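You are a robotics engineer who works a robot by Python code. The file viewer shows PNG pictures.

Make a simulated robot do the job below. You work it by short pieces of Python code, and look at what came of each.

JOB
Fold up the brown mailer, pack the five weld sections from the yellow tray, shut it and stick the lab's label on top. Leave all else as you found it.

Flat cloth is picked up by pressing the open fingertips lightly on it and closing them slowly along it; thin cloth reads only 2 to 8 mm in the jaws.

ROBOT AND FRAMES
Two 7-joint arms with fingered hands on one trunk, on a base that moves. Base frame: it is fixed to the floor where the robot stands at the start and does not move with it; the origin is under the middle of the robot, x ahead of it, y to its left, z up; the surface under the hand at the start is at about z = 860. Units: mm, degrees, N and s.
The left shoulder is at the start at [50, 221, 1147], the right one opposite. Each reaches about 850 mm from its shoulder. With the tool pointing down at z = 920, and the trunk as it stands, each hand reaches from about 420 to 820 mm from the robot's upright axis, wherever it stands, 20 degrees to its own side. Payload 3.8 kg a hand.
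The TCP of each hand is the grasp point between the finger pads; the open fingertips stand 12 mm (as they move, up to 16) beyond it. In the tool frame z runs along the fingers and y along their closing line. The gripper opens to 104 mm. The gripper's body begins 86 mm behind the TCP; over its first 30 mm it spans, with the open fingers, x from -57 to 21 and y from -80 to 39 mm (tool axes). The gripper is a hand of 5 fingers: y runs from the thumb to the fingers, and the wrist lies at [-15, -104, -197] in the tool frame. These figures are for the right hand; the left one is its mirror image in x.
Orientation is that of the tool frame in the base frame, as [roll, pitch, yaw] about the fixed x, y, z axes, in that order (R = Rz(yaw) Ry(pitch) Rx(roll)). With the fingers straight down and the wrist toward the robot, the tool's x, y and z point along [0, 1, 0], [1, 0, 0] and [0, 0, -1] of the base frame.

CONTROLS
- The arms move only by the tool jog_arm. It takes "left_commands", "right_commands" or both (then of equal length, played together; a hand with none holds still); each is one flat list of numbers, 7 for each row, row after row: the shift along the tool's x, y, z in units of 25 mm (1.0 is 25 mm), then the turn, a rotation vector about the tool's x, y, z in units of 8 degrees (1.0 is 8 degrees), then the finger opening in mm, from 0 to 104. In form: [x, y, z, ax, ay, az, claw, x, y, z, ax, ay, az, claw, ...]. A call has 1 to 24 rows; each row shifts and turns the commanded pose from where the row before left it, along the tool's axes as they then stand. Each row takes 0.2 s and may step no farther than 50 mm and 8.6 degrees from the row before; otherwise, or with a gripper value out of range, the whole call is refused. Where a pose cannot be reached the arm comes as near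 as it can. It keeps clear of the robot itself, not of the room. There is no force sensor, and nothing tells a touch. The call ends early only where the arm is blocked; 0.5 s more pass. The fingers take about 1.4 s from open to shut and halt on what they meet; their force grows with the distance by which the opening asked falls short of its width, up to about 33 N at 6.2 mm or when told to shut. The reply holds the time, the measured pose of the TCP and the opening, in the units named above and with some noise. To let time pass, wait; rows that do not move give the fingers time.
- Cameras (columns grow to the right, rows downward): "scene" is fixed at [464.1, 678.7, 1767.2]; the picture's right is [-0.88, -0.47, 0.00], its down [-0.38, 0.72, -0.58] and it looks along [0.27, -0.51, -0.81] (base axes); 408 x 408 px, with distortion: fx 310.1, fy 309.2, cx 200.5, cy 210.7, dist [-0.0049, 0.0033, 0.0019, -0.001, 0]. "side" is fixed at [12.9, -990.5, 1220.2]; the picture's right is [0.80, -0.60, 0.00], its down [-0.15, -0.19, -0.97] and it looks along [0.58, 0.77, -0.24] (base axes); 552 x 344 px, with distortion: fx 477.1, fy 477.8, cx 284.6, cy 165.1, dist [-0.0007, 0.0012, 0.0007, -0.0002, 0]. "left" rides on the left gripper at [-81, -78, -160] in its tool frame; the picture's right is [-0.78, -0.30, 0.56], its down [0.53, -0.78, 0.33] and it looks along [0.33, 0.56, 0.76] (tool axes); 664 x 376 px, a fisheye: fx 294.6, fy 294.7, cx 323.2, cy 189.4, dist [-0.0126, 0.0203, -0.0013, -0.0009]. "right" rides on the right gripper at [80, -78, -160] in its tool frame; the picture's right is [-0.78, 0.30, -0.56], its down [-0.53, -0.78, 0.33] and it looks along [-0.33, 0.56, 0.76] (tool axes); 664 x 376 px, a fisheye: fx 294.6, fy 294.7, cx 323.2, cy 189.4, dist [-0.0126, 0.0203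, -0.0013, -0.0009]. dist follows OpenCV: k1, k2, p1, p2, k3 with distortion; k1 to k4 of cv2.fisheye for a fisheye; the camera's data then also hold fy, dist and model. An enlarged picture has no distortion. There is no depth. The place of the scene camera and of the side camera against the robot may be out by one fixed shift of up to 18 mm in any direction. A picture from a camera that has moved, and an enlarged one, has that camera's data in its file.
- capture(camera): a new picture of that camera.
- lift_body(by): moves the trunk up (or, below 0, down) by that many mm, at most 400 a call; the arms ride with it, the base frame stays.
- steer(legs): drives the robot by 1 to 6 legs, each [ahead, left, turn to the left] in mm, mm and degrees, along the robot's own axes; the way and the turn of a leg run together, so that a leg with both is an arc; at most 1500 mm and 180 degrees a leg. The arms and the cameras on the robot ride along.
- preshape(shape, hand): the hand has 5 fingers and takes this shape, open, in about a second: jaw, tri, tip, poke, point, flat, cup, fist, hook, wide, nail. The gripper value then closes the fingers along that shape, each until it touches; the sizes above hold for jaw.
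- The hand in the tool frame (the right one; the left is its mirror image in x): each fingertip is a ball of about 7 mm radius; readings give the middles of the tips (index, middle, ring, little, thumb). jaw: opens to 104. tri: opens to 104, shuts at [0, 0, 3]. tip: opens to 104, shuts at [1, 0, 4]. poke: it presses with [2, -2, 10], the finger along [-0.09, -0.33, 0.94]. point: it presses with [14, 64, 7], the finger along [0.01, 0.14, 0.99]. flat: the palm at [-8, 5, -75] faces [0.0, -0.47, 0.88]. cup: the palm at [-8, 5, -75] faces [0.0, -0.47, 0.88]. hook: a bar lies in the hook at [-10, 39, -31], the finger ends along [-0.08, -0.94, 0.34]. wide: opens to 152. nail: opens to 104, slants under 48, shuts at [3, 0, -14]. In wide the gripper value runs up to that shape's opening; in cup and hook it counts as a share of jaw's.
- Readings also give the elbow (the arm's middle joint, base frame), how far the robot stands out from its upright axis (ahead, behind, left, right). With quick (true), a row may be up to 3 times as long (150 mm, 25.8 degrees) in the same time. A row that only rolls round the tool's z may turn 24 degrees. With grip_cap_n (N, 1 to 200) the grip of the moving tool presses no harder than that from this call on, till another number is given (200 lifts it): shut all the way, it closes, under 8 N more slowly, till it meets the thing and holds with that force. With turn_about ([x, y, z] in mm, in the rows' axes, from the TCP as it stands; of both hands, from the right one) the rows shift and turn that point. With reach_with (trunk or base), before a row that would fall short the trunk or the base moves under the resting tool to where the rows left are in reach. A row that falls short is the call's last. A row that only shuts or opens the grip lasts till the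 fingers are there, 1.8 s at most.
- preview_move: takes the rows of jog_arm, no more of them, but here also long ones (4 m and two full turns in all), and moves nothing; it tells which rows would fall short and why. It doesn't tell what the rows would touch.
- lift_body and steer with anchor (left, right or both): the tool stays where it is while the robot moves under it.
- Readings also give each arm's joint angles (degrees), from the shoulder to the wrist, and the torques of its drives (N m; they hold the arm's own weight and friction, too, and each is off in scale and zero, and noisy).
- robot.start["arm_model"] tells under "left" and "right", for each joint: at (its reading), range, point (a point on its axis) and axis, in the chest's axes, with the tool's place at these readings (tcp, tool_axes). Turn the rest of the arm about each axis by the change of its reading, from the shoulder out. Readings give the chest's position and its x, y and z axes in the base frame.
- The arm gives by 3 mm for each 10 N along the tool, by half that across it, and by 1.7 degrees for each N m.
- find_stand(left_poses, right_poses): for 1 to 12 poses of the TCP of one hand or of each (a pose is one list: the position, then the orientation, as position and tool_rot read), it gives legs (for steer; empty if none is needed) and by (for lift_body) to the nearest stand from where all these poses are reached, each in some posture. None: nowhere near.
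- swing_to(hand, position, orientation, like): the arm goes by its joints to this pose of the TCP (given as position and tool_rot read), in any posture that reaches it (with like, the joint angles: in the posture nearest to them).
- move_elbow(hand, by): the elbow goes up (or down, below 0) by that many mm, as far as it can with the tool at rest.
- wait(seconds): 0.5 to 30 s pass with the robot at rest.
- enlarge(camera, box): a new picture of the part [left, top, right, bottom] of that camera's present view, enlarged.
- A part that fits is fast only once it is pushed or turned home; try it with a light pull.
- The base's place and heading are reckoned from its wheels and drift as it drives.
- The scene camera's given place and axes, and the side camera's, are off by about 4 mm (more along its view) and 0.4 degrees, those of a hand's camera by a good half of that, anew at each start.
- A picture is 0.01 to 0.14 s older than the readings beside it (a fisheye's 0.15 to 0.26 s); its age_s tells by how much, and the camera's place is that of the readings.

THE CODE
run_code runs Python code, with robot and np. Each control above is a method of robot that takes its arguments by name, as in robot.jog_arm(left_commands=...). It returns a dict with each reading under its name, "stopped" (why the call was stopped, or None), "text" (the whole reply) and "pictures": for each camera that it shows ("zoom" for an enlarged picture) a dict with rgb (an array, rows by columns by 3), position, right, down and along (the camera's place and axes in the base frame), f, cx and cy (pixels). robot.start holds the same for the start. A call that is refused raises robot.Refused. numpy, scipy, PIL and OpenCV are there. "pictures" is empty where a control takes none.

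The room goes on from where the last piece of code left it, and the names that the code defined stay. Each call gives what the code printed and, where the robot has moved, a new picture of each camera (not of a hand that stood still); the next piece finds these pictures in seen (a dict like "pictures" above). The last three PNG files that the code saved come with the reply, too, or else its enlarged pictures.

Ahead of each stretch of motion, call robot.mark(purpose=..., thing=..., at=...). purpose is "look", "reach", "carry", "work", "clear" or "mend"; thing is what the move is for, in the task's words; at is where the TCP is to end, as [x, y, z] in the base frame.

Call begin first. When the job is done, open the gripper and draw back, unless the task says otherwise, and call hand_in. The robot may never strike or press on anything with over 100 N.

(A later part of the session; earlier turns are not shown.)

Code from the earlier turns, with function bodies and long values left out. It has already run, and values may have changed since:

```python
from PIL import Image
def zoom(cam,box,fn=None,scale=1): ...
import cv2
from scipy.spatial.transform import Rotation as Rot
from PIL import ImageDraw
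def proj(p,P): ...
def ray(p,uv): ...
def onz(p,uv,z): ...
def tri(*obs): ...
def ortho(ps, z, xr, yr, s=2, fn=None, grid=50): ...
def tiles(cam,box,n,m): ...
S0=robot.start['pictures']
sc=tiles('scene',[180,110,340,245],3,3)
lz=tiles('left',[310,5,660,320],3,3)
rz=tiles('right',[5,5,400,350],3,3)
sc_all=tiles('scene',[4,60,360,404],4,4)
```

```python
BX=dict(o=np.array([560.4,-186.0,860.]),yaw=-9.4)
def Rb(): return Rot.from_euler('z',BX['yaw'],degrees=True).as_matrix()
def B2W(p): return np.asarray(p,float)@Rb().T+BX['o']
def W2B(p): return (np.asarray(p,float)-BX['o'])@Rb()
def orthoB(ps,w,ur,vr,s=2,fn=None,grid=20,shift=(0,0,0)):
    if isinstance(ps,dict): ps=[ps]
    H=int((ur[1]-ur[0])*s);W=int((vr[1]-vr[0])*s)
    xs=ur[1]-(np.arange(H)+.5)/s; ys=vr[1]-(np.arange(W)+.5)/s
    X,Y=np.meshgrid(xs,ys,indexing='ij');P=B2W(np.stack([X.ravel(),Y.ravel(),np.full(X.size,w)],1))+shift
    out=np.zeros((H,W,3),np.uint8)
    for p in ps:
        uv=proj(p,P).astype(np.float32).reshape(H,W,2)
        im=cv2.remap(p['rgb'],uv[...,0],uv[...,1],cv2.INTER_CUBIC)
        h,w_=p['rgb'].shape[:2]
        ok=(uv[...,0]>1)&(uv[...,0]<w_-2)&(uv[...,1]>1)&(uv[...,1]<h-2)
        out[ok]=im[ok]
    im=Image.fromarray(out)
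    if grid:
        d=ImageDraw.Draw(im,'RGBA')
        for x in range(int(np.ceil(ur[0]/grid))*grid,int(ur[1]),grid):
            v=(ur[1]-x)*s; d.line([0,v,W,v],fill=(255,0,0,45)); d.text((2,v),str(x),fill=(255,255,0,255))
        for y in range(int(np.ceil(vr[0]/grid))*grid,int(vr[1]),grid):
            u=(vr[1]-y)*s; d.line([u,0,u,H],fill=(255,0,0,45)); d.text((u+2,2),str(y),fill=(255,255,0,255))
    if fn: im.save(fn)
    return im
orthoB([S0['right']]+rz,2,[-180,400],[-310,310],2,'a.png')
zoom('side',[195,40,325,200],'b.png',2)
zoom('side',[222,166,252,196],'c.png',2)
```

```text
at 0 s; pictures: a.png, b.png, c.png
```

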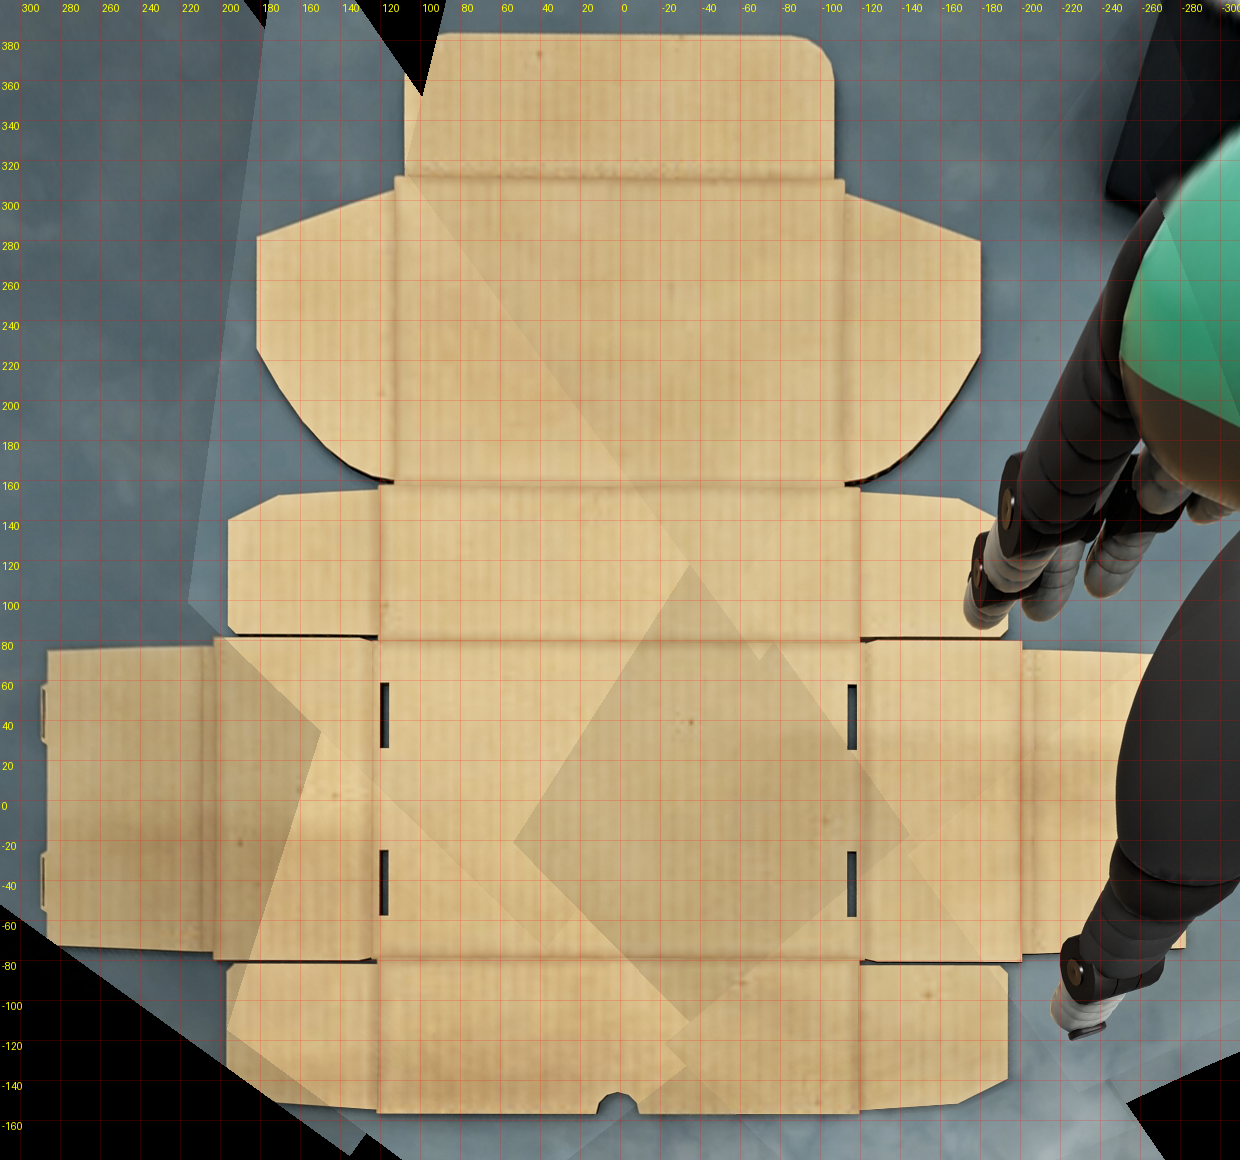

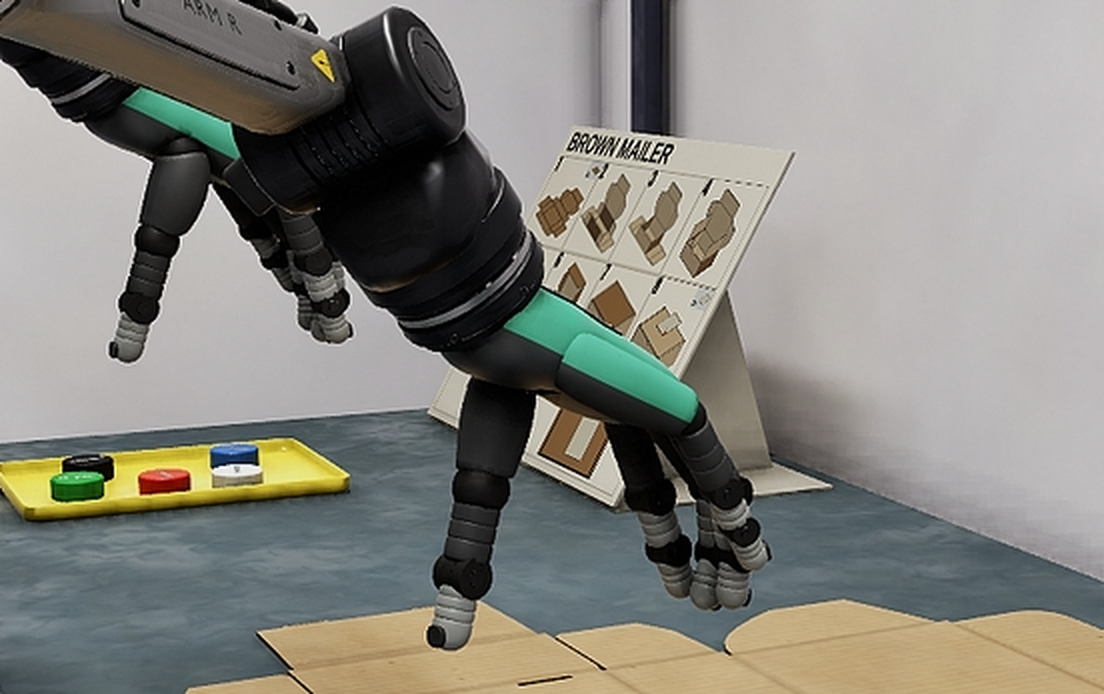

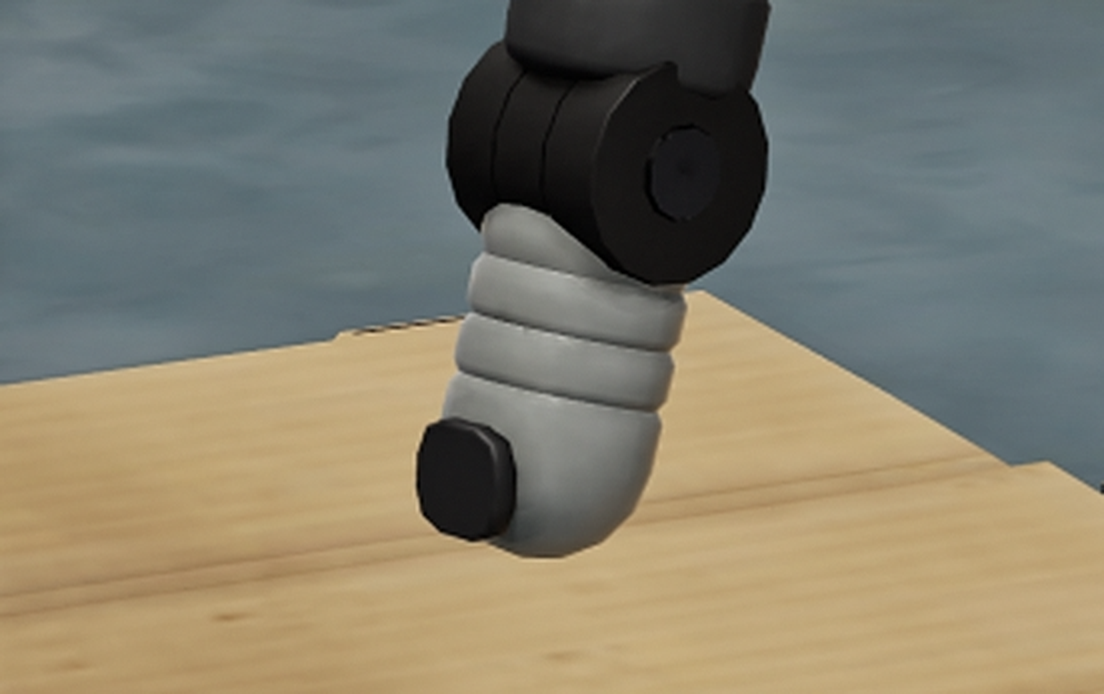

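```python
lib=r'''
import numpy as np
from scipy.spatial.transform import Rotation as Rot, Slerp
AM=robot.start['arm_model']
ST=dict(robot.start)
def rpy2R(a): return Rot.from_euler('xyz',a,degrees=True).as_matrix()
def R2rpy(R): return Rot.from_matrix(R).as_euler('xyz',degrees=True)
def pose(h,s=None):
    s=s or ST; return np.array(s[h+'_position'],float),rpy2R(s[h+'_tool_rot'])
def Ori(psi,tau=0,rho=0):
    "tool orientation in the box frame: heading psi, forward tilt tau, roll rho about heading"
    R0=np.array([[0,1,0],[1,0,0],[0,0,-1.]]).T
    return Rot.from_euler('z',psi,degrees=True).as_matrix()@Rot.from_euler('x',rho,degrees=True).as_matrix()@Rot.from_euler('y',-tau,degrees=True).as_matrix()@R0
def _rod(a,t):
    K=np.array([[0,-a[2],a[1]],[a[2],0,-a[0]],[-a[1],a[0],0]]);return np.eye(3)+np.sin(t)*K+(1-np.cos(t))*K@K
def fk(h,q,full=False):
    m=AM[h];R=np.eye(3);p=np.zeros(3);ax=[];pts=[]
    for i in range(7):
        a=np.array(m['axis'][i]);a=a/np.linalg.norm(a);c=np.array(m['point'][i])
        ax.append(R@a);pts.append(R@c+p)
        Ri=_rod(a,np.radians(q[i]-m['at'][i]));p=p+R@(c-Ri@c);R=R@Ri
    t=R@np.array(m['tcp'])+p;Rt=R@np.array(m['tool_axes']).T
    if full: return t,Rt,np.array(ax),np.array(pts)
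    return t,Rt
def chest(s=None):
    s=s or ST; return np.array(s['chest position'],float),np.array(s['chest axes']).T
def jac(h,q,s=None):
    t,Rt,ax,pts=fk(h,q,True);c,Rc=chest(s)
    return np.vstack([Rc@np.cross(ax,t-pts).T,Rc@ax.T])
def ik(h,p,R,q0,ch=None,it=60):
    c,Rc=ch or chest();p=Rc.T@(p-c);R=Rc.T@R;q=np.array(q0,float);rg=np.array(AM[h]['range'])
    for k in range(it):
        t,Rt,ax,pts=fk(h,q,True)
        e=np.r_[p-t,200*Rot.from_matrix(R@Rt.T).as_rotvec()]
        if np.linalg.norm(e)<0.2: break
        J=np.vstack([np.cross(ax,t-pts).T,200*ax.T]);free=np.ones(7,bool)
        for _ in range(3):
            Jf=J*free;dq=np.degrees(Jf.T@np.linalg.solve(Jf@Jf.T+100*np.eye(6),e))
            dq*=min(1,15/max(1e-9,np.abs(dq).max()))
            bad=((q+dq<rg[:,0])&(q<=rg[:,0]+.01))|((q+dq>rg[:,1])&(q>=rg[:,1]-.01))
            if not (bad&free).any(): break
            free&=~bad
        q=np.clip(q+dq,rg[:,0],rg[:,1])
    return q,np.linalg.norm(e)
def rows_from(p0,R0,seq):
    out=[];p,R=p0,R0
    for (p1,R1,g) in seq:
        out+=list(R.T@(p1-p)/25)+list(np.degrees(Rot.from_matrix(R.T@R1).as_rotvec())/8)+[float(g)]
        p,R=p1,R1
    return [float(x) for x in out]
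'''
exec(lib); open('lib1.py','w').write(lib)
BX['o']=B2W([0.3,0.9,0]); print(BX)
def prev(h,seq,stand=None):
    "seq in box frame (p,R); stand=(u,v,yaw) hypothetical robot axis in box frame"
    out=[]
    for p,R in seq:
        if stand is None: out.append((B2W(p),Rb()@R,50))
        else:
            Rs=Rot.from_euler('z',stand[2],degrees=True).as_matrix()
            x,y,hd=ST['robot x, y, heading'];Rr=Rot.from_euler('z',hd,degrees=True).as_matrix()
            out.append((Rr@Rs.T@(np.array(p,float)-[stand[0],stand[1],0])+[x,y,860],Rr@Rs.T@R,50))
    p0,R0=pose(h)
    return robot.preview_move(**{h+'_commands':rows_from(p0,R0,out)})
print(W2B([0,0,860]))
r=prev('right',[([-145,-90,25],Ori(0,20)),([-20,-90,70],Ori(0,20))]);print(r)
r=prev('left',[([20,70,14],Ori(-60,0))]);print(r['text'])
```

```text
{'o': array([ 560.84296501, -185.16108284,  860.        ]), 'yaw': -9.4}
[-583.55366834   91.07455282    0.        ]
{'stopped': None, 'text': 'right hand would fall short: row 1, 2 (row 1: joint 4 at its end (1 is at the shoulder); short by 63.0 mm and 9.0 degrees; another posture of the arm reaches the last pose; with reach_with the robot looks for a place from which the rows are in reach)\nright fingertips at the last pose, as now bent (base frame): [[583.0, -274.0, 947.0], [582.0, -291.0, 947.0], [578.0, -307.0, 950.0], [567.0, -321.0, 968.0], [473.0, -262.0, 908.0]]', 'right hand would fall short': 'row 1, 2 (row 1: joint 4 at its end (1 is at the shoulder); short by 63.0 mm and 9.0 degrees; another posture of the arm reaches the last pose; with reach_with the robot looks for a place from which the rows are in reach)', 'right fingertips at the last pose, as now bent (base frame)': [[583.0, -274.0, 947.0], [582.0, -291.0, 947.0], [578.0, -307.0, 950.0], [567.0, -321.0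, 968.0], [473.0, -262.0, 908.0]], 'pictures': {}}
every row is in reach
left fingertips at the last pose, as now bent (base frame): [[607.0, -176.0, 870.0], [623.0, -171.0, 869.0], [639.0, -166.0, 873.0], [652.0, -158.0, 892.0], [571.0, -65.0, 872.0]]
at 0 s; pictures: scene, side
```

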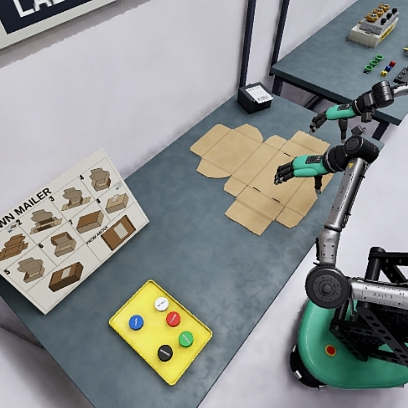

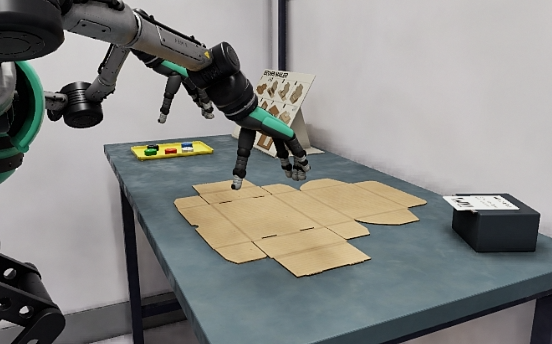

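```python
for q4 in [2,20,40,60,90,120,135,144]:
    q=np.array(AM['right']['at']);q[3]=q4
    t,R,ax,pts=fk('right',q,True); w=t+R@np.array([-15,-104,-197]);print(q4,np.linalg.norm(w-pts[1]).round())
q=np.array(AM['right']['at']);t,R,ax,pts=fk('right',q,True)
print((R.T@(pts-t).T).T.round(1));print((R.T@ax.T).T.round(3))
for h in ['left','right']:
    c,Rc=chest();t,R=fk(h,ST[h+'_joint angles']);print(c+Rc@t-pose(h)[0])
zoom('side',[0,0,200,344],'a.png',2)
zoom('scene',[270,200,408,408],'b.png',2)
def L(p,R): return list(B2W(p))+list(R2rpy(Rb()@R))
for nm,lp,rp in [('tuck',[L([-20,40,14],Ori(-45,0))],[L([360,-60,0],Ori(0,-5))]),('front',[L([20,70,14],Ori(-60,0))],[L([-145,-90,25],Ori(0,20)),L([-20,-90,70],Ori(0,20))]),
                 ('front0',[L([20,70,14],Ori(-60,0))],[L([-145,-60,0],Ori(0,8)),L([-20,-60,50],Ori(0,8))])]:
    print(nm,robot.find_stand(left_poses=lp,right_poses=rp)['text'])
```

```text
2 621.0
20 621.0
40 604.0
60 567.0
90 481.0
120 363.0
135 294.0
144 251.0
[[ 180.7 -412.7 -153. ]
 [ 111.7 -412.7 -153. ]
 [  31.5 -415.5 -188. ]
 [-157.  -392.8 -269.4]
 [-127.1 -289.2 -252.6]
 [ -15.1 -104.5 -197.3]
 [ -15.1  -71.4 -153.4]]
[[-1.     0.     0.   ]
 [-0.    -0.997  0.083]
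 [-0.916 -0.033 -0.4  ]
 [ 0.399  0.032 -0.916]
 [ 0.502  0.828  0.248]
 [-0.714  0.559 -0.421]
 [ 0.     0.602  0.799]]
[ 0.10084984 -1.19044151 -0.78721837]
[ 1.05587544 -0.24103207 -0.36165269]
tuck legs: [[225.0, 0.0, 0.0], [0.0, 0.0, 15.0]]
by: 0.0
front legs: [[0.0, -75.0, 0.0], [0.0, 0.0, -15.0]]
by: 0.0
front0 legs: [[0.0, -75.0, 0.0], [0.0, 0.0, -15.0]]
by: 0.0
at 0 s; pictures: scene, side, a.png, b.png
```

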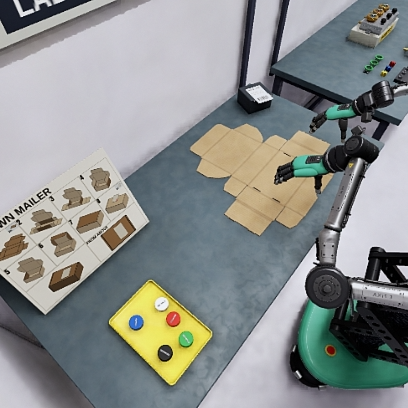

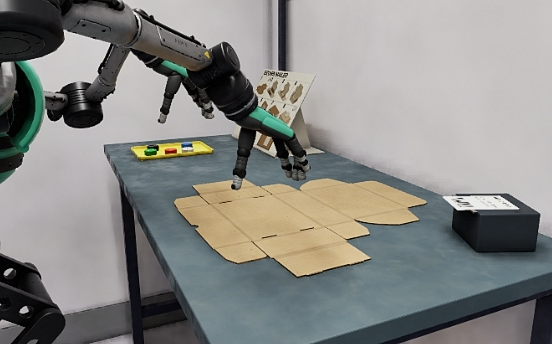

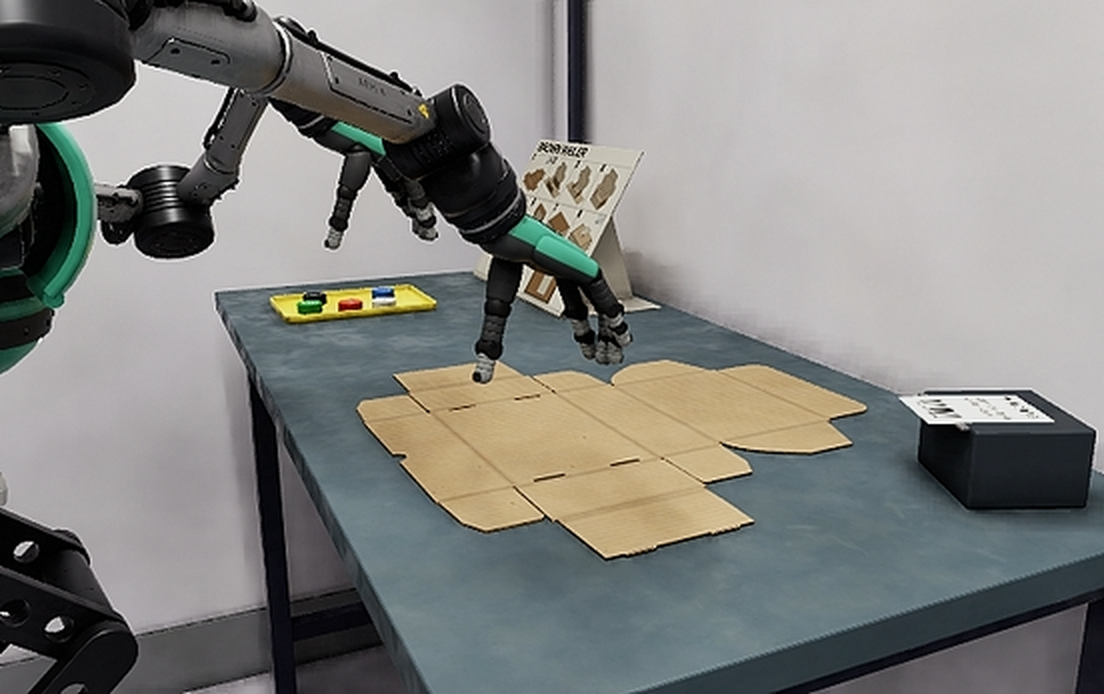

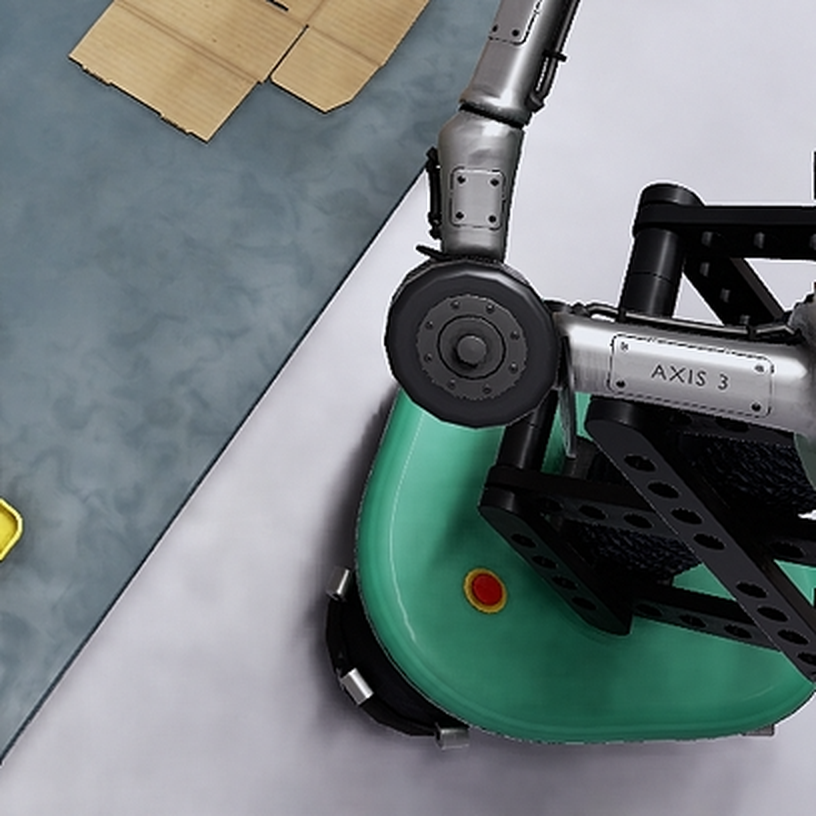

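```python
lib2=r'''
CMD={h:[*pose(h),float(round(min(104,ST[h+'_grip_width']+0.5)))] for h in ('left','right')}
LOG=[]
def upd(r):
    for k,v in r.items():
        if k not in('pictures','text'): ST[k]=v
    return r
def ang(Ra,Rb_): return np.degrees(Rot.from_matrix(Ra.T@Rb_).magnitude())
def slerp(Ra,Rb_,t): return Ra@Rot.from_rotvec(t*Rot.from_matrix(Ra.T@Rb_).as_rotvec()).as_matrix()
def W(p,R,g=None,v=35,blend=0,world=False):
    "waypoint, box frame unless world; v: mm per row on the way to it; blend: corner radius at it"
    if not world: p,R=B2W(p),Rb()@R
    return dict(p=np.array(p,float),R=R,g=g,v=v,b=blend)
def path(h,wps,start=None,w=7.5,ease=True):
    p,R,g=start or CMD[h]; N=[dict(p=p,R=R,g=g,v=1,b=0)]
    for x in wps:
        x=dict(x); x['g']=N[-1]['g'] if x['g'] is None else x['g']; N.append(x)
    def mix(a,b,t): return dict(p=a['p']+(b['p']-a['p'])*t,R=slerp(a['R'],b['R'],t),g=a['g']+(b['g']-a['g'])*t)
    D=[dict(N[0])];cur=N[0]
    for i in range(1,len(N)):
        a,b=N[i-1],N[i];L=np.linalg.norm(b['p']-a['p'])
        if b['b']>0 and i+1<len(N) and L>1:
            c=N[i+1];L2=max(1e-6,np.linalg.norm(c['p']-b['p']))
            s=mix(a,b,1-min(.5,b['b']/L));e=mix(b,c,min(.5,b['b']/L2))
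            for t in np.linspace(0,1,13)[1:]: D.append({**mix(cur,s,t),'v':b['v']})
            for t in np.linspace(0,1,13)[1:]: D.append({**mix(mix(s,b,t),mix(b,e,t),t),'v':b['v']*(1-t)+c['v']*t})
            cur=e
        else:
            for t in np.linspace(0,1,9)[1:]: D.append({**mix(cur,b,t),'v':b['v']})
            cur=b
    T=[0]
    for a,b in zip(D[:-1],D[1:]): T.append(T[-1]+max(np.linalg.norm(b['p']-a['p'])/b['v'],ang(a['R'],b['R'])/w,abs(b['g']-a['g'])/15,1e-6))
    T=np.array(T)
    def at(t):
        i=int(np.clip(np.searchsorted(T,t),1,len(T)-1));m=mix(D[i-1],D[i],np.clip((t-T[i-1])/(T[i]-T[i-1]),0,1));return (m['p'],m['R'],m['g'])
    return T[-1],at
def sample(P,n=None):
    T,at=P
    if n is None: n=nrows(P)
    wt=np.ones(n)
    if n>=4: wt[0]=wt[-1]=.55
    return [at(T*s) for s in np.cumsum(wt)/wt.sum()]
def nrows(P): 
    n=int(np.ceil(P[0]-1e-3)); return max(1,n+1 if n>=3 else n)
def seqs(left=None,right=None,w=7.5):
    Ps={h:path(h,x,w=w) for h,x in(('left',left),('right',right)) if x}
    n=max(nrows(P) for P in Ps.values())
    return {h:sample(P,n) for h,P in Ps.items()}
def check(S):
    for h,s in S.items():
        k=max(1,int(np.ceil(len(s)/24)));ss=s[::-1][::k][::-1]
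        r=robot.preview_move(**{h+'_commands':rows_from(CMD[h][0],CMD[h][1],ss)})
        print(h,len(s),'rows:',r['text'].split('\n')[0][:330])
def tipsB(h):
    p,R=pose(h);return W2B(np.array(ST[h+'_fingertips'])@R.T+p)
def show(hs=('left','right')):
    for h in hs:
        p,R=pose(h);print(h,'tcpB',W2B(p).round(1),'err',((p-CMD[h][0])@Rb()).round(1),'rot',round(ang(R,CMD[h][1]),1),'g',ST[h+'_grip_width'],'q',np.round(ST[h+'_joint angles']).astype(int).tolist())
        print('   tips',tipsB(h).round(1).tolist())
def run(S,quiet=False,**kw):
    n=len(next(iter(S.values())));k=int(np.ceil(n/24));cuts=np.linspace(0,n,k+1).round().astype(int)
    for a,b in zip(cuts[:-1],cuts[1:]):
        r=robot.jog_arm(**{h+'_commands':rows_from(CMD[h][0],CMD[h][1],s[a:b]) for h,s in S.items()},**kw);upd(r)
        for h,s in S.items(): CMD[h]=list(s[b-1])
        LOG.append(r['text'])
        if r['stopped']:
            print('STOPPED',r['stopped']);break
    if not quiet: print('t',ST['t']);show(S.keys())
    return r
def go(left=None,right=None,w=7.5,**kw): return run(seqs(left,right,w),**kw)
def mark(purpose,thing,at,world=False): robot.mark(purpose=purpose,thing=thing,at=[float(round(x,1)) for x in (at if world else B2W(at))])
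def resync(h):
    p,R=pose(h);CMD[h][0]=p;CMD[h][1]=R
def toolplane(p,h,x,yr=(-130,110),zr=(-200,30),s=4,fn=None,shift=(0,0,0)):
    t,R=pose(h);H=int((zr[1]-zr[0])*s);Wd=int((yr[1]-yr[0])*s)
    Z,Y=np.meshgrid(zr[0]+(np.arange(H)+.5)/s,yr[0]+(np.arange(Wd)+.5)/s,indexing='ij')
    P=np.stack([np.full(Z.size,x),Y.ravel(),Z.ravel()],1)@R.T+t+shift
    uv=proj(p,P).astype(np.float32).reshape(H,Wd,2);im=Image.fromarray(cv2.remap(p['rgb'],uv[...,0],uv[...,1],cv2.INTER_CUBIC))
    d=ImageDraw.Draw(im,'RGBA');gr=20 if s<8 else 5
    for z in range(int(np.ceil(zr[0]/gr))*gr,zr[1],gr): d.line([0,(z-zr[0])*s,Wd,(z-zr[0])*s],fill=(255,0,0,60));d.text((2,(z-zr[0])*s),str(z),fill=(255,255,0,255))
    for y in range(int(np.ceil(yr[0]/gr))*gr,yr[1],gr): d.line([(y-yr[0])*s,0,(y-yr[0])*s,H],fill=(255,0,0,60));d.text(((y-yr[0])*s+2,2),str(y),fill=(255,255,0,255))
    for tp in ST[h+'_fingertips']:
        if abs(tp[0]-x)<9:
            a,b=(tp[1]-yr[0])*s,(tp[2]-zr[0])*s;d.ellipse([a-7*s,b-7*s,a+7*s,b+7*s],outline=(0,255,255,255))
    if fn: im.save(fn)
    return im
def zoomat(cam,Pw,half,fn=None,scale=1,pts=None,shift=(0,0,0)):
    c=robot.capture(camera=cam)['pictures'][cam];uv=proj(c,np.array(Pw)+shift)[0];h,w=c['rgb'].shape[:2]
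    hy=half*h/w
    l=np.clip(uv[0]-half,0,w-2*half);t=np.clip(uv[1]-hy,0,h-2*hy)
    p=zoom(cam,[l,t,l+2*half,t+2*hy])
    if fn:
        im=Image.fromarray(p['rgb']);im=im.resize((int(im.width*scale),int(im.height*scale)),Image.LANCZOS)
        if pts is not None:
            d=ImageDraw.Draw(im)
            for q in (proj(p,np.array(pts)+shift)+.5)*scale: d.ellipse([q[0]-2,q[1]-2,q[0]+2,q[1]+2],fill=(255,0,0))
        im.save(fn)
    return p
'''
exec(lib2); open('lib2.py','w').write(lib2)
p=zoom('side',[195,40,325,200])
toolplane(p,'right',0,fn='a.png')
pk=zoom('side',[0,0,200,344]);ps=zoom('scene',[270,200,408,408])
print('knee',tri((pk,(50,325)),(ps,(325,98))))
# calibrate fixed cameras' shift on the slots
pz=zoom('side',[165,165,305,285])
for uv,b in [((499/2,214/2),(-42,117)),((686/2,184/2),(42,117)),((751/2,413/2),(-42,-117)),((966/2,370/2),(42,-117))]:
    o,d=ray(pz,np.array(uv)-.25);X=B2W([*b,2]);print((o+d*((X-o)@d)-X).round(1))
```

```text
knee (array([ 141.01907156, -118.27246144,  731.44134403]), [10.1, 10.1])
[1.7 0.3 3.5]
[0.7 0.9 3.6]
[1.6 0.8 3.8]
[0.1 1.7 3.5]
at 0 s; pictures: a.png
```

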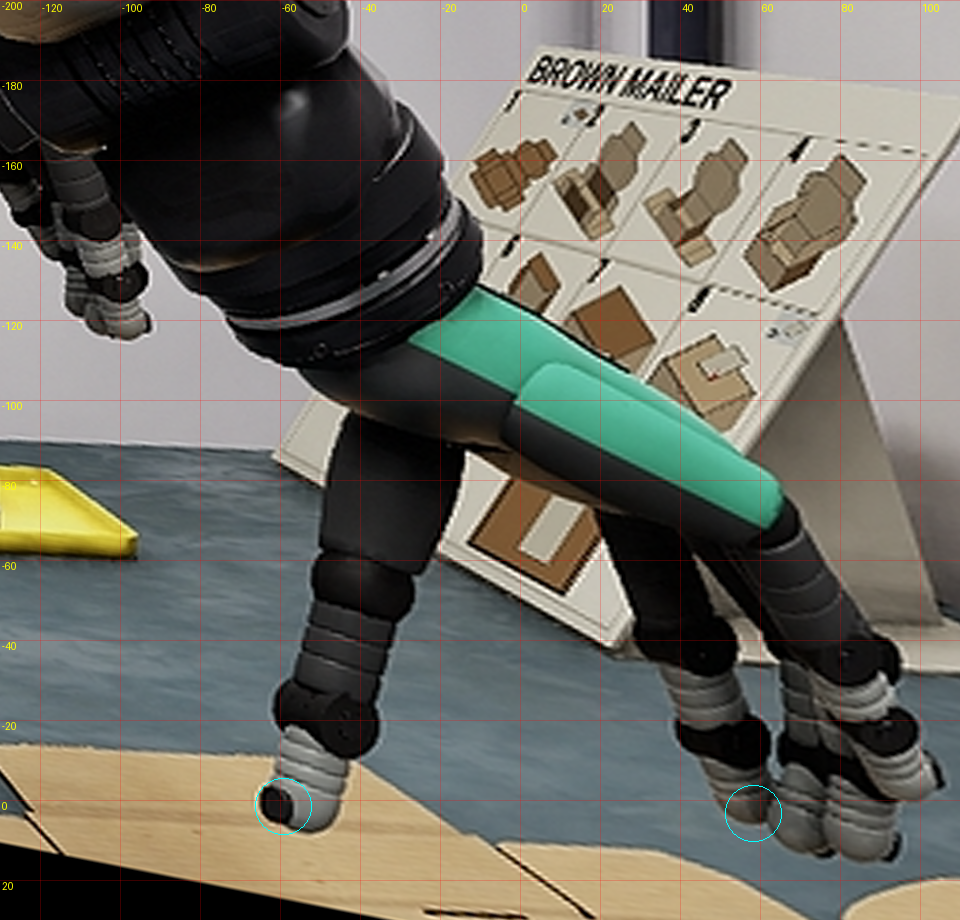

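```python
mark('reach','brown mailer: front wall',[-150,85,35])
r=upd(robot.preshape(shape='nail',hand='left'));print(r['left_fingertips'],r['left_grip_width'])
S=seqs(left=[W([-150,110,110],Ori(3,8),60,blend=50),W([-150,85,30],Ori(0,10),40,v=25)],
       right=[W([-10,-80,90],Ori(50,0),104,blend=50),W([15,-55,28],Ori(70,0),104,v=25)])
check(S)
```

```text
[[0.0, 58.5, 3.8], [9.0, -4.0, -42.1], [24.9, -8.1, -50.1], [36.2, -8.9, -55.1], [0.1, -59.5, 2.1]] 103.3
left 10 rows: every row is in reach
right 10 rows: every row is in reach
at 1 s; pictures: scene, side
```

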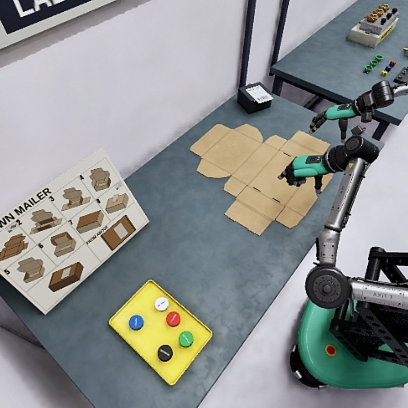

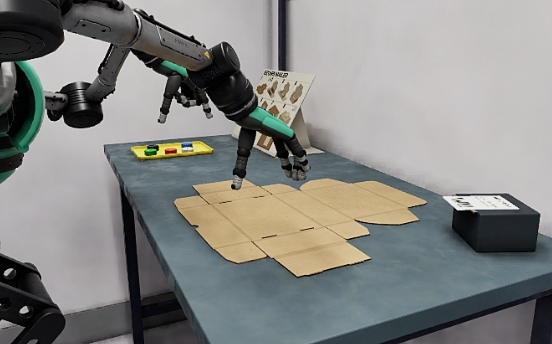

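```python
r=run(S)
print(ST['left_fingertips'],ST['chest position'])
pl,Rl=pose('left')
p=zoomat('side',pl,40,'a.png',1.5)
toolplane(p,'left',0,(-70,70),(-70,40),7,'b.png')
zoomat('left',pl,90,'c.png',1.5)
```

```text
t 3.5
left tcpB [-151.    83.1   28.8] err [-1.  -1.9 -1.2] rot 0.1 g 40.9 q [75, 19, -86, 119, 22, -94, 84]
   tips [[-126.2, 82.5, 46.8], [-161.8, 91.9, 74.2], [-167.0, 107.6, 81.6], [-169.1, 119.1, 87.9], [-181.0, 80.1, 38.3]]
right tcpB [ 16.7 -55.4  28.7] err [ 1.7 -0.4  0.7] rot 0.2 g 103.8 q [-62, 126, 51, 85, 137, -42, -55]
   tips [[30.7, 1.6, 25.2], [46.7, -3.6, 24.6], [63.3, -9.9, 28.2], [77.3, -16.4, 47.5], [-3.4, -111.1, 27.1]]
[[-0.6, 27.6, -13.4], [8.9, -2.7, -46.6], [24.6, -6.6, -54.7], [36.1, -7.5, -61.3], [-3.0, -27.8, -14.6]] [10.8, -0.7, 1152.2]
at 4 s; pictures: scene, right, left, side, a.png, b.png, c.png
```

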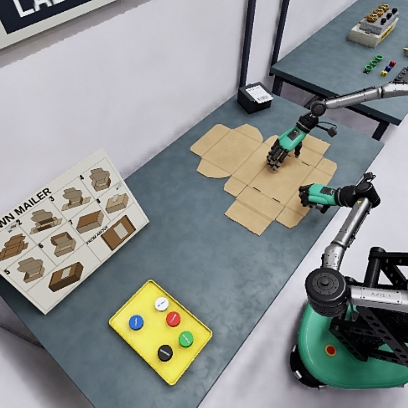

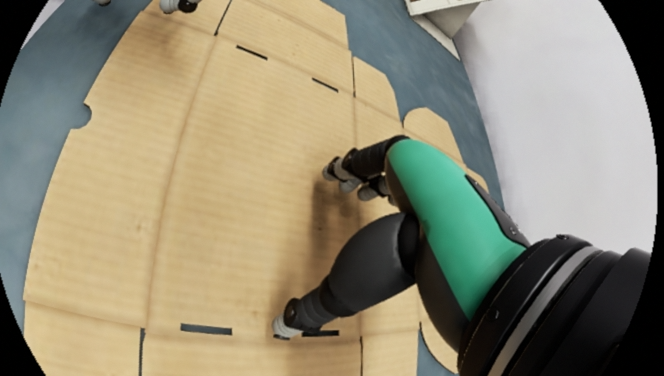

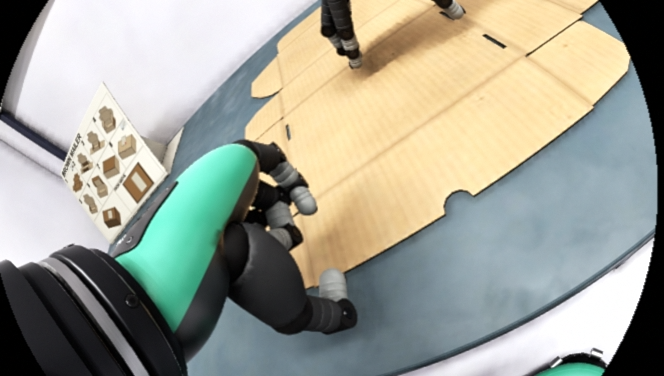

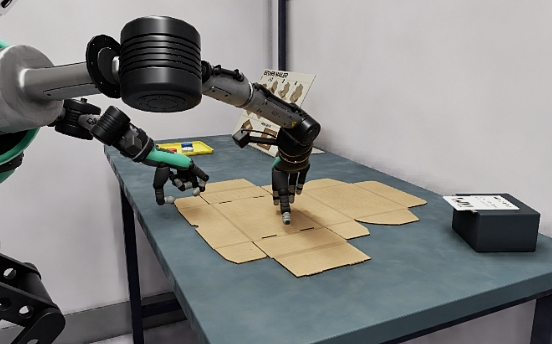

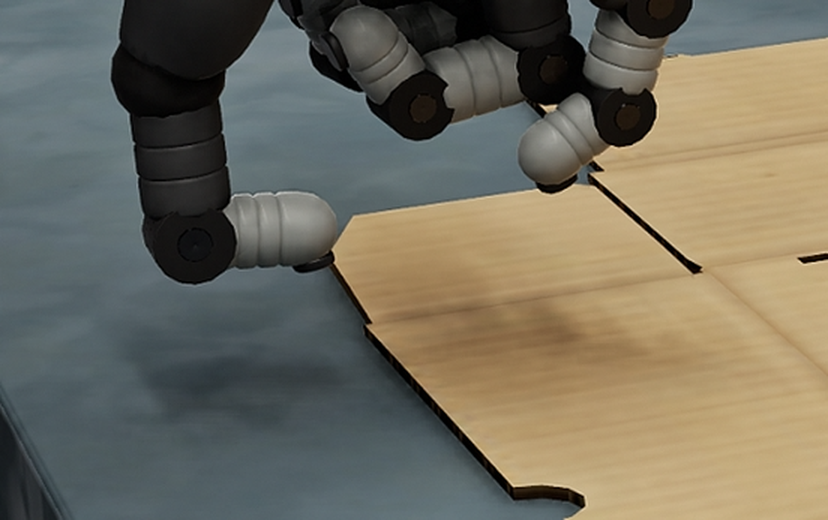

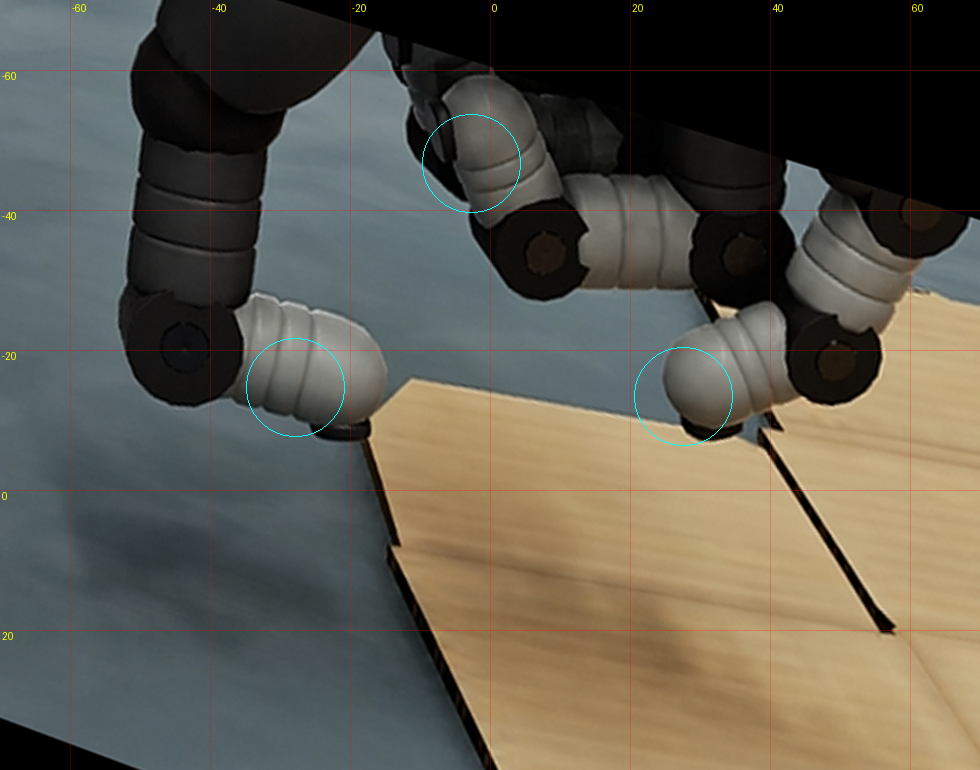

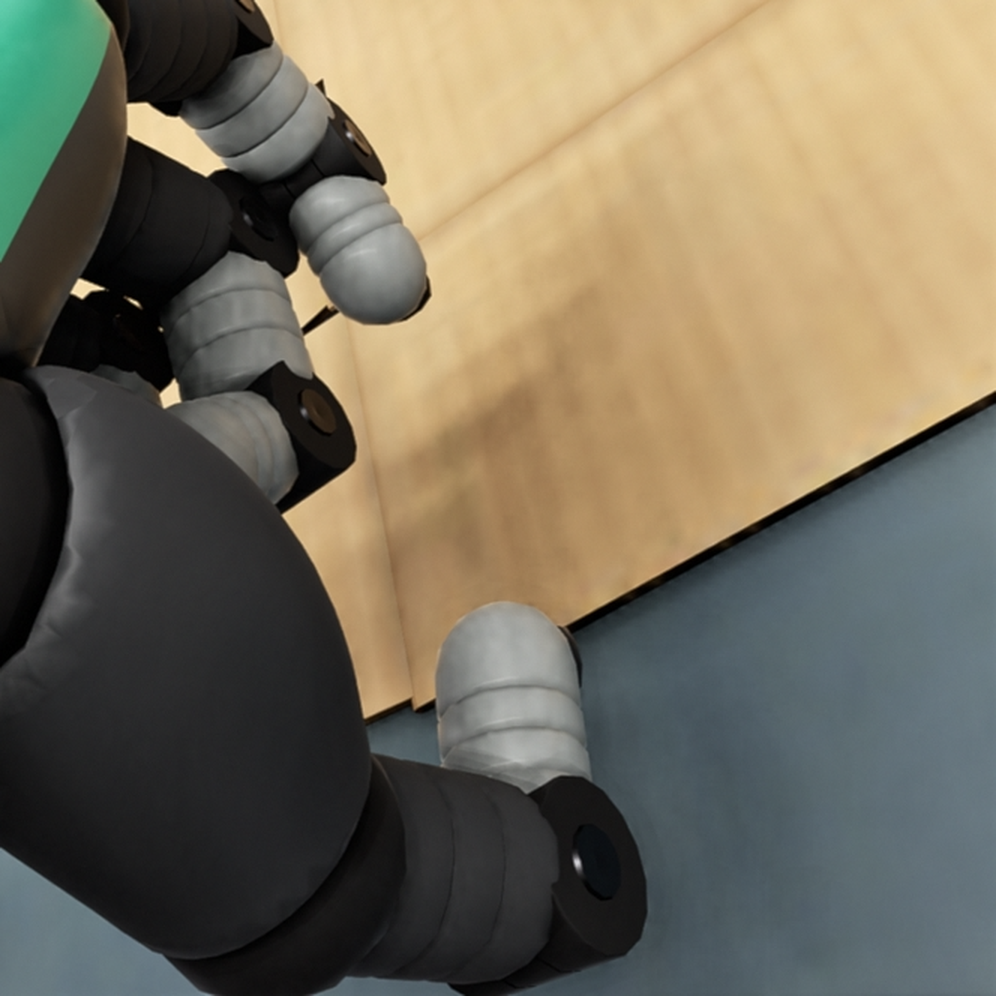

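```python
def T(pt,off,R,g=None,v=35,blend=0):
    "waypoint that puts tool point off at box point pt"
    return W(np.array(pt,float)-R@np.array(off,float),R,g,v,blend)
TH_NAIL_L=[-3,-27.8,-14.6]
mark('reach','brown mailer: hold the base, nail at the front wall',[15,-55,10])
tq0=dict(ST)
r=go(left=[T([-168,85,12],TH_NAIL_L,Ori(0,4),40,v=8)],right=[W([15,-55,10],Ori(70,1),104,v=6)])
def force(h,s0,s1=None):
    s1=s1 or ST
    J=jac(h,s1[h+'_joint angles'],s1)[:3]/1000
    dt=np.array(s1[h+'_joint torques'])-np.array(s0[h+'_joint torques'])
    return (-np.linalg.lstsq(J.T,dt,rcond=None)[0]@Rb()).round(1),dt.round(2)
print(force('right',tq0),force('left',tq0));print(ST['right_fingertips'])
```

```text
t 5.3
left tcpB [-139.5   87.9   -2.4] err [-0.2 -0.1 -1.8] rot 0.2 g 40.9 q [73, 19, -85, 113, 26, -90, 81]
   tips [[-112.9, 87.3, 12.9], [-145.5, 96.8, 43.9], [-150.0, 112.5, 51.6], [-151.4, 124.0, 58.1], [-168.2, 84.8, 10.2]]
right tcpB [ 15.9 -53.5  13.2] err [0.9 1.5 3.2] rot 0.5 g 103.3 q [-63, 126, 50, 85, 139, -39, -58]
   tips [[30.0, 3.6, 11.2], [46.2, -2.4, 10.8], [62.6, -8.0, 14.4], [76.3, -15.0, 33.6], [-3.9, -109.7, 9.7]]
(array([-1.3, -2.1,  5.6]), array([-2.47,  1.01, -1.45,  0.38, -0.17, -0.31, -0.04])) (array([ 3.5, -2. , -5.3]), array([ 2.25, -0.24, -0.06,  1.53,  0.09,  0.15, -0.14]))
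[[6.3, 58.4, 3.4], [-11.0, 58.3, 3.9], [-28.3, 58.7, 0.4], [-43.7, 57.3, -18.8], [-0.6, -59.7, 2.0]]
at 5 s; pictures: scene, right, left, side
```

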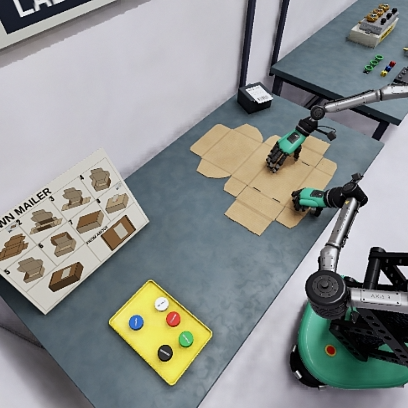

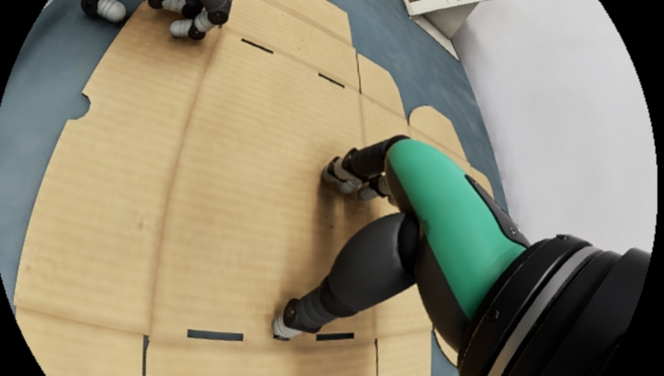

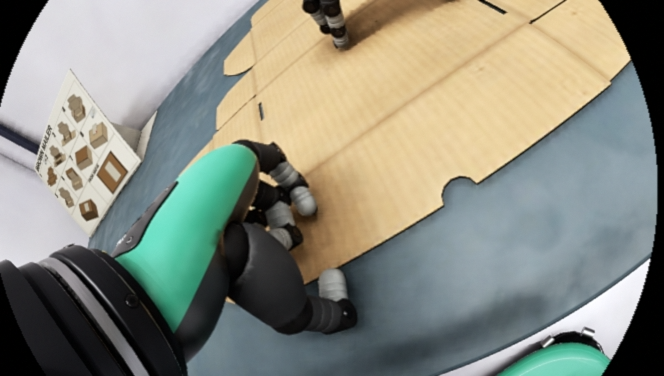

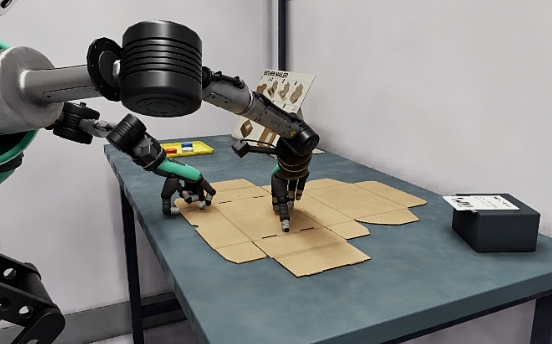

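```python
tb=B2W(tipsB('left')[4])
zoomat('side',tb+[15,0,0],30,'a.png',1.5)
zoomat('left',tb,55,'b.png',1.3)
zoomat('right',tb,55,'c.png',1.3)
```

```text
at 5 s; pictures: a.png, b.png, c.png
```

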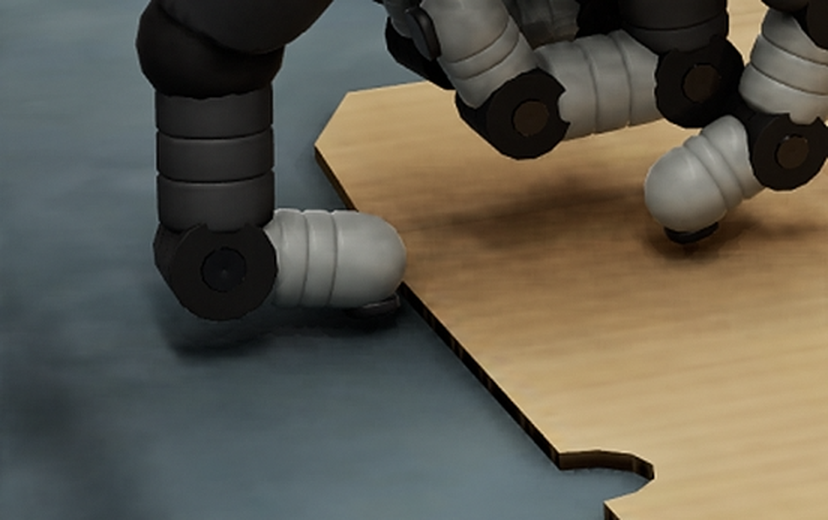

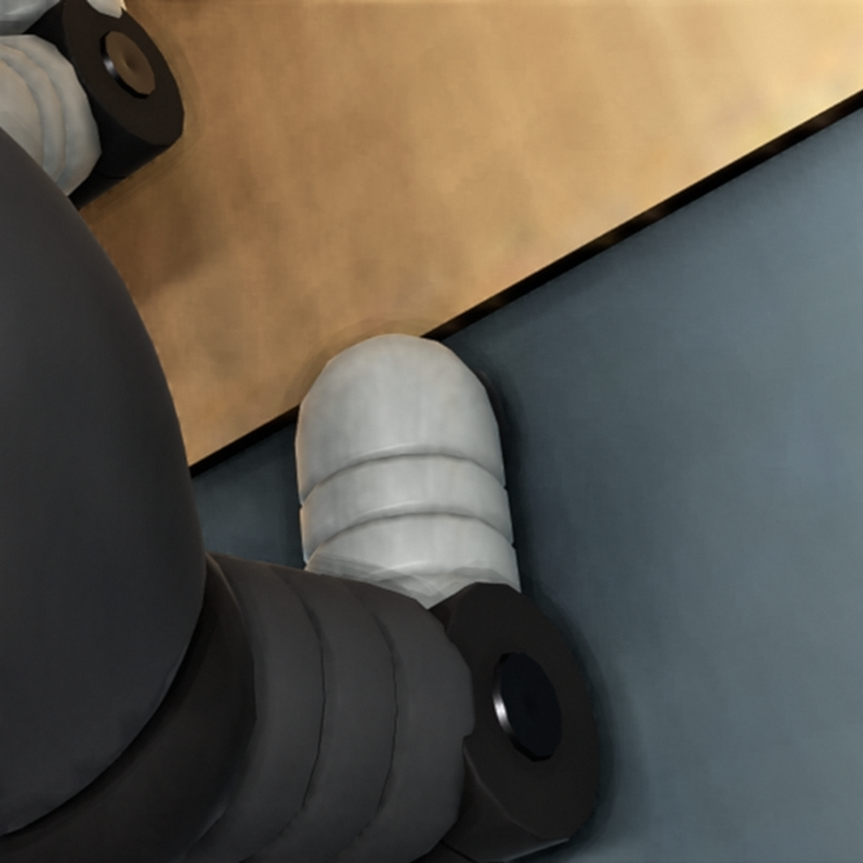

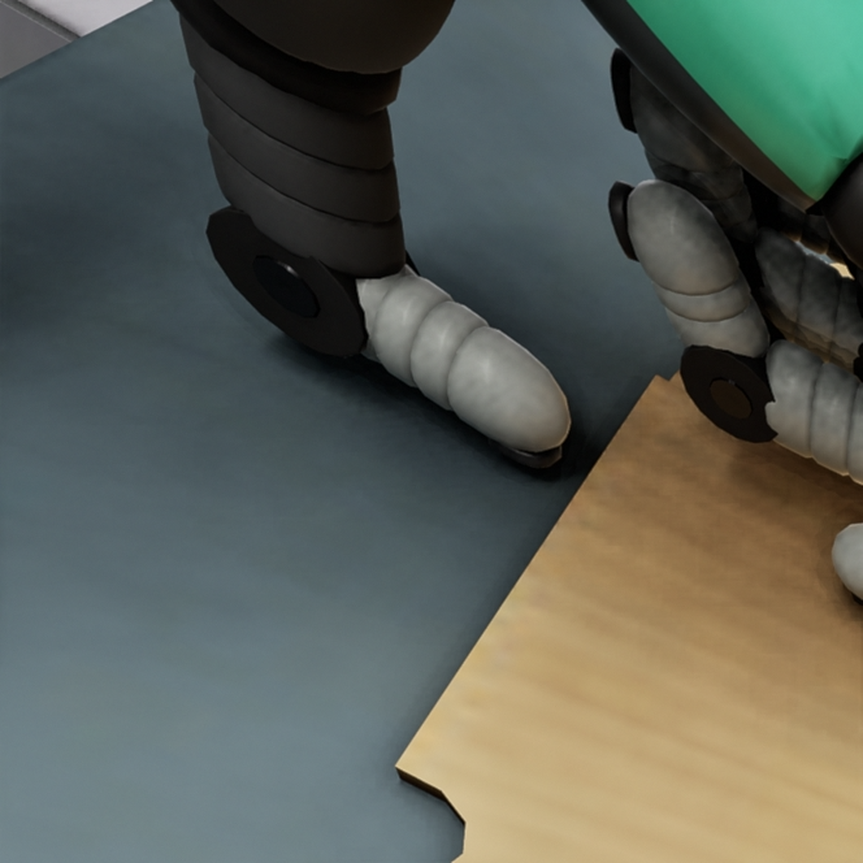

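```python
mark('work','brown mailer: front wall',[-132,88,-3])
tq0=dict(ST)
r=go(left=[T([-166,85,9.5],TH_NAIL_L,Ori(0,4),40,v=3),T([-160,85,9.5],TH_NAIL_L,Ori(0,4),40,v=3)],right=[W([15,-55,8],Ori(70,1),104,v=6)])
print(force('right',tq0),force('left',tq0));print(ST['left_fingertips'])
tb=B2W(tipsB('left')[4])
zoomat('side',tb+[15,0,0],30,'a.png',1.2)
zoomat('right',tb,55,'c.png',1.0)
```

```text
t 6.8
left tcpB [-132.3   86.8   -3.5] err [-1.  -1.2 -0.4] rot 0.1 g 41.0 q [73, 18, -85, 111, 26, -89, 80]
   tips [[-105.7, 86.3, 11.8], [-138.3, 95.8, 42.8], [-142.7, 111.5, 50.6], [-144.1, 123.0, 57.1], [-162.3, 85.8, 8.2]]
right tcpB [ 15.8 -53.9  12.1] err [0.8 1.1 4.1] rot 0.7 g 103.9 q [-63, 126, 50, 85, 139, -39, -58]
   tips [[30.1, 3.2, 10.2], [47.8, -1.1, 9.0], [62.6, -8.6, 13.5], [76.2, -15.6, 32.8], [-5.0, -110.6, 9.9]]
(array([1.6, 0.9, 1.9]), array([-1.22, -0.14, -1.63,  0.54, -0.18, -0.38, -0.01])) (array([-4.6,  2.3,  1.4]), array([ 0.24, -0.31,  1.05, -1.12, -0.61,  0.2 ,  0.1 ]))
[[-0.6, 27.6, -13.4], [8.9, -2.7, -46.6], [24.6, -6.6, -54.7], [36.1, -7.5, -61.3], [-1.0, -29.1, -13.8]]
at 7 s; pictures: scene, left, side, a.png, c.png
```

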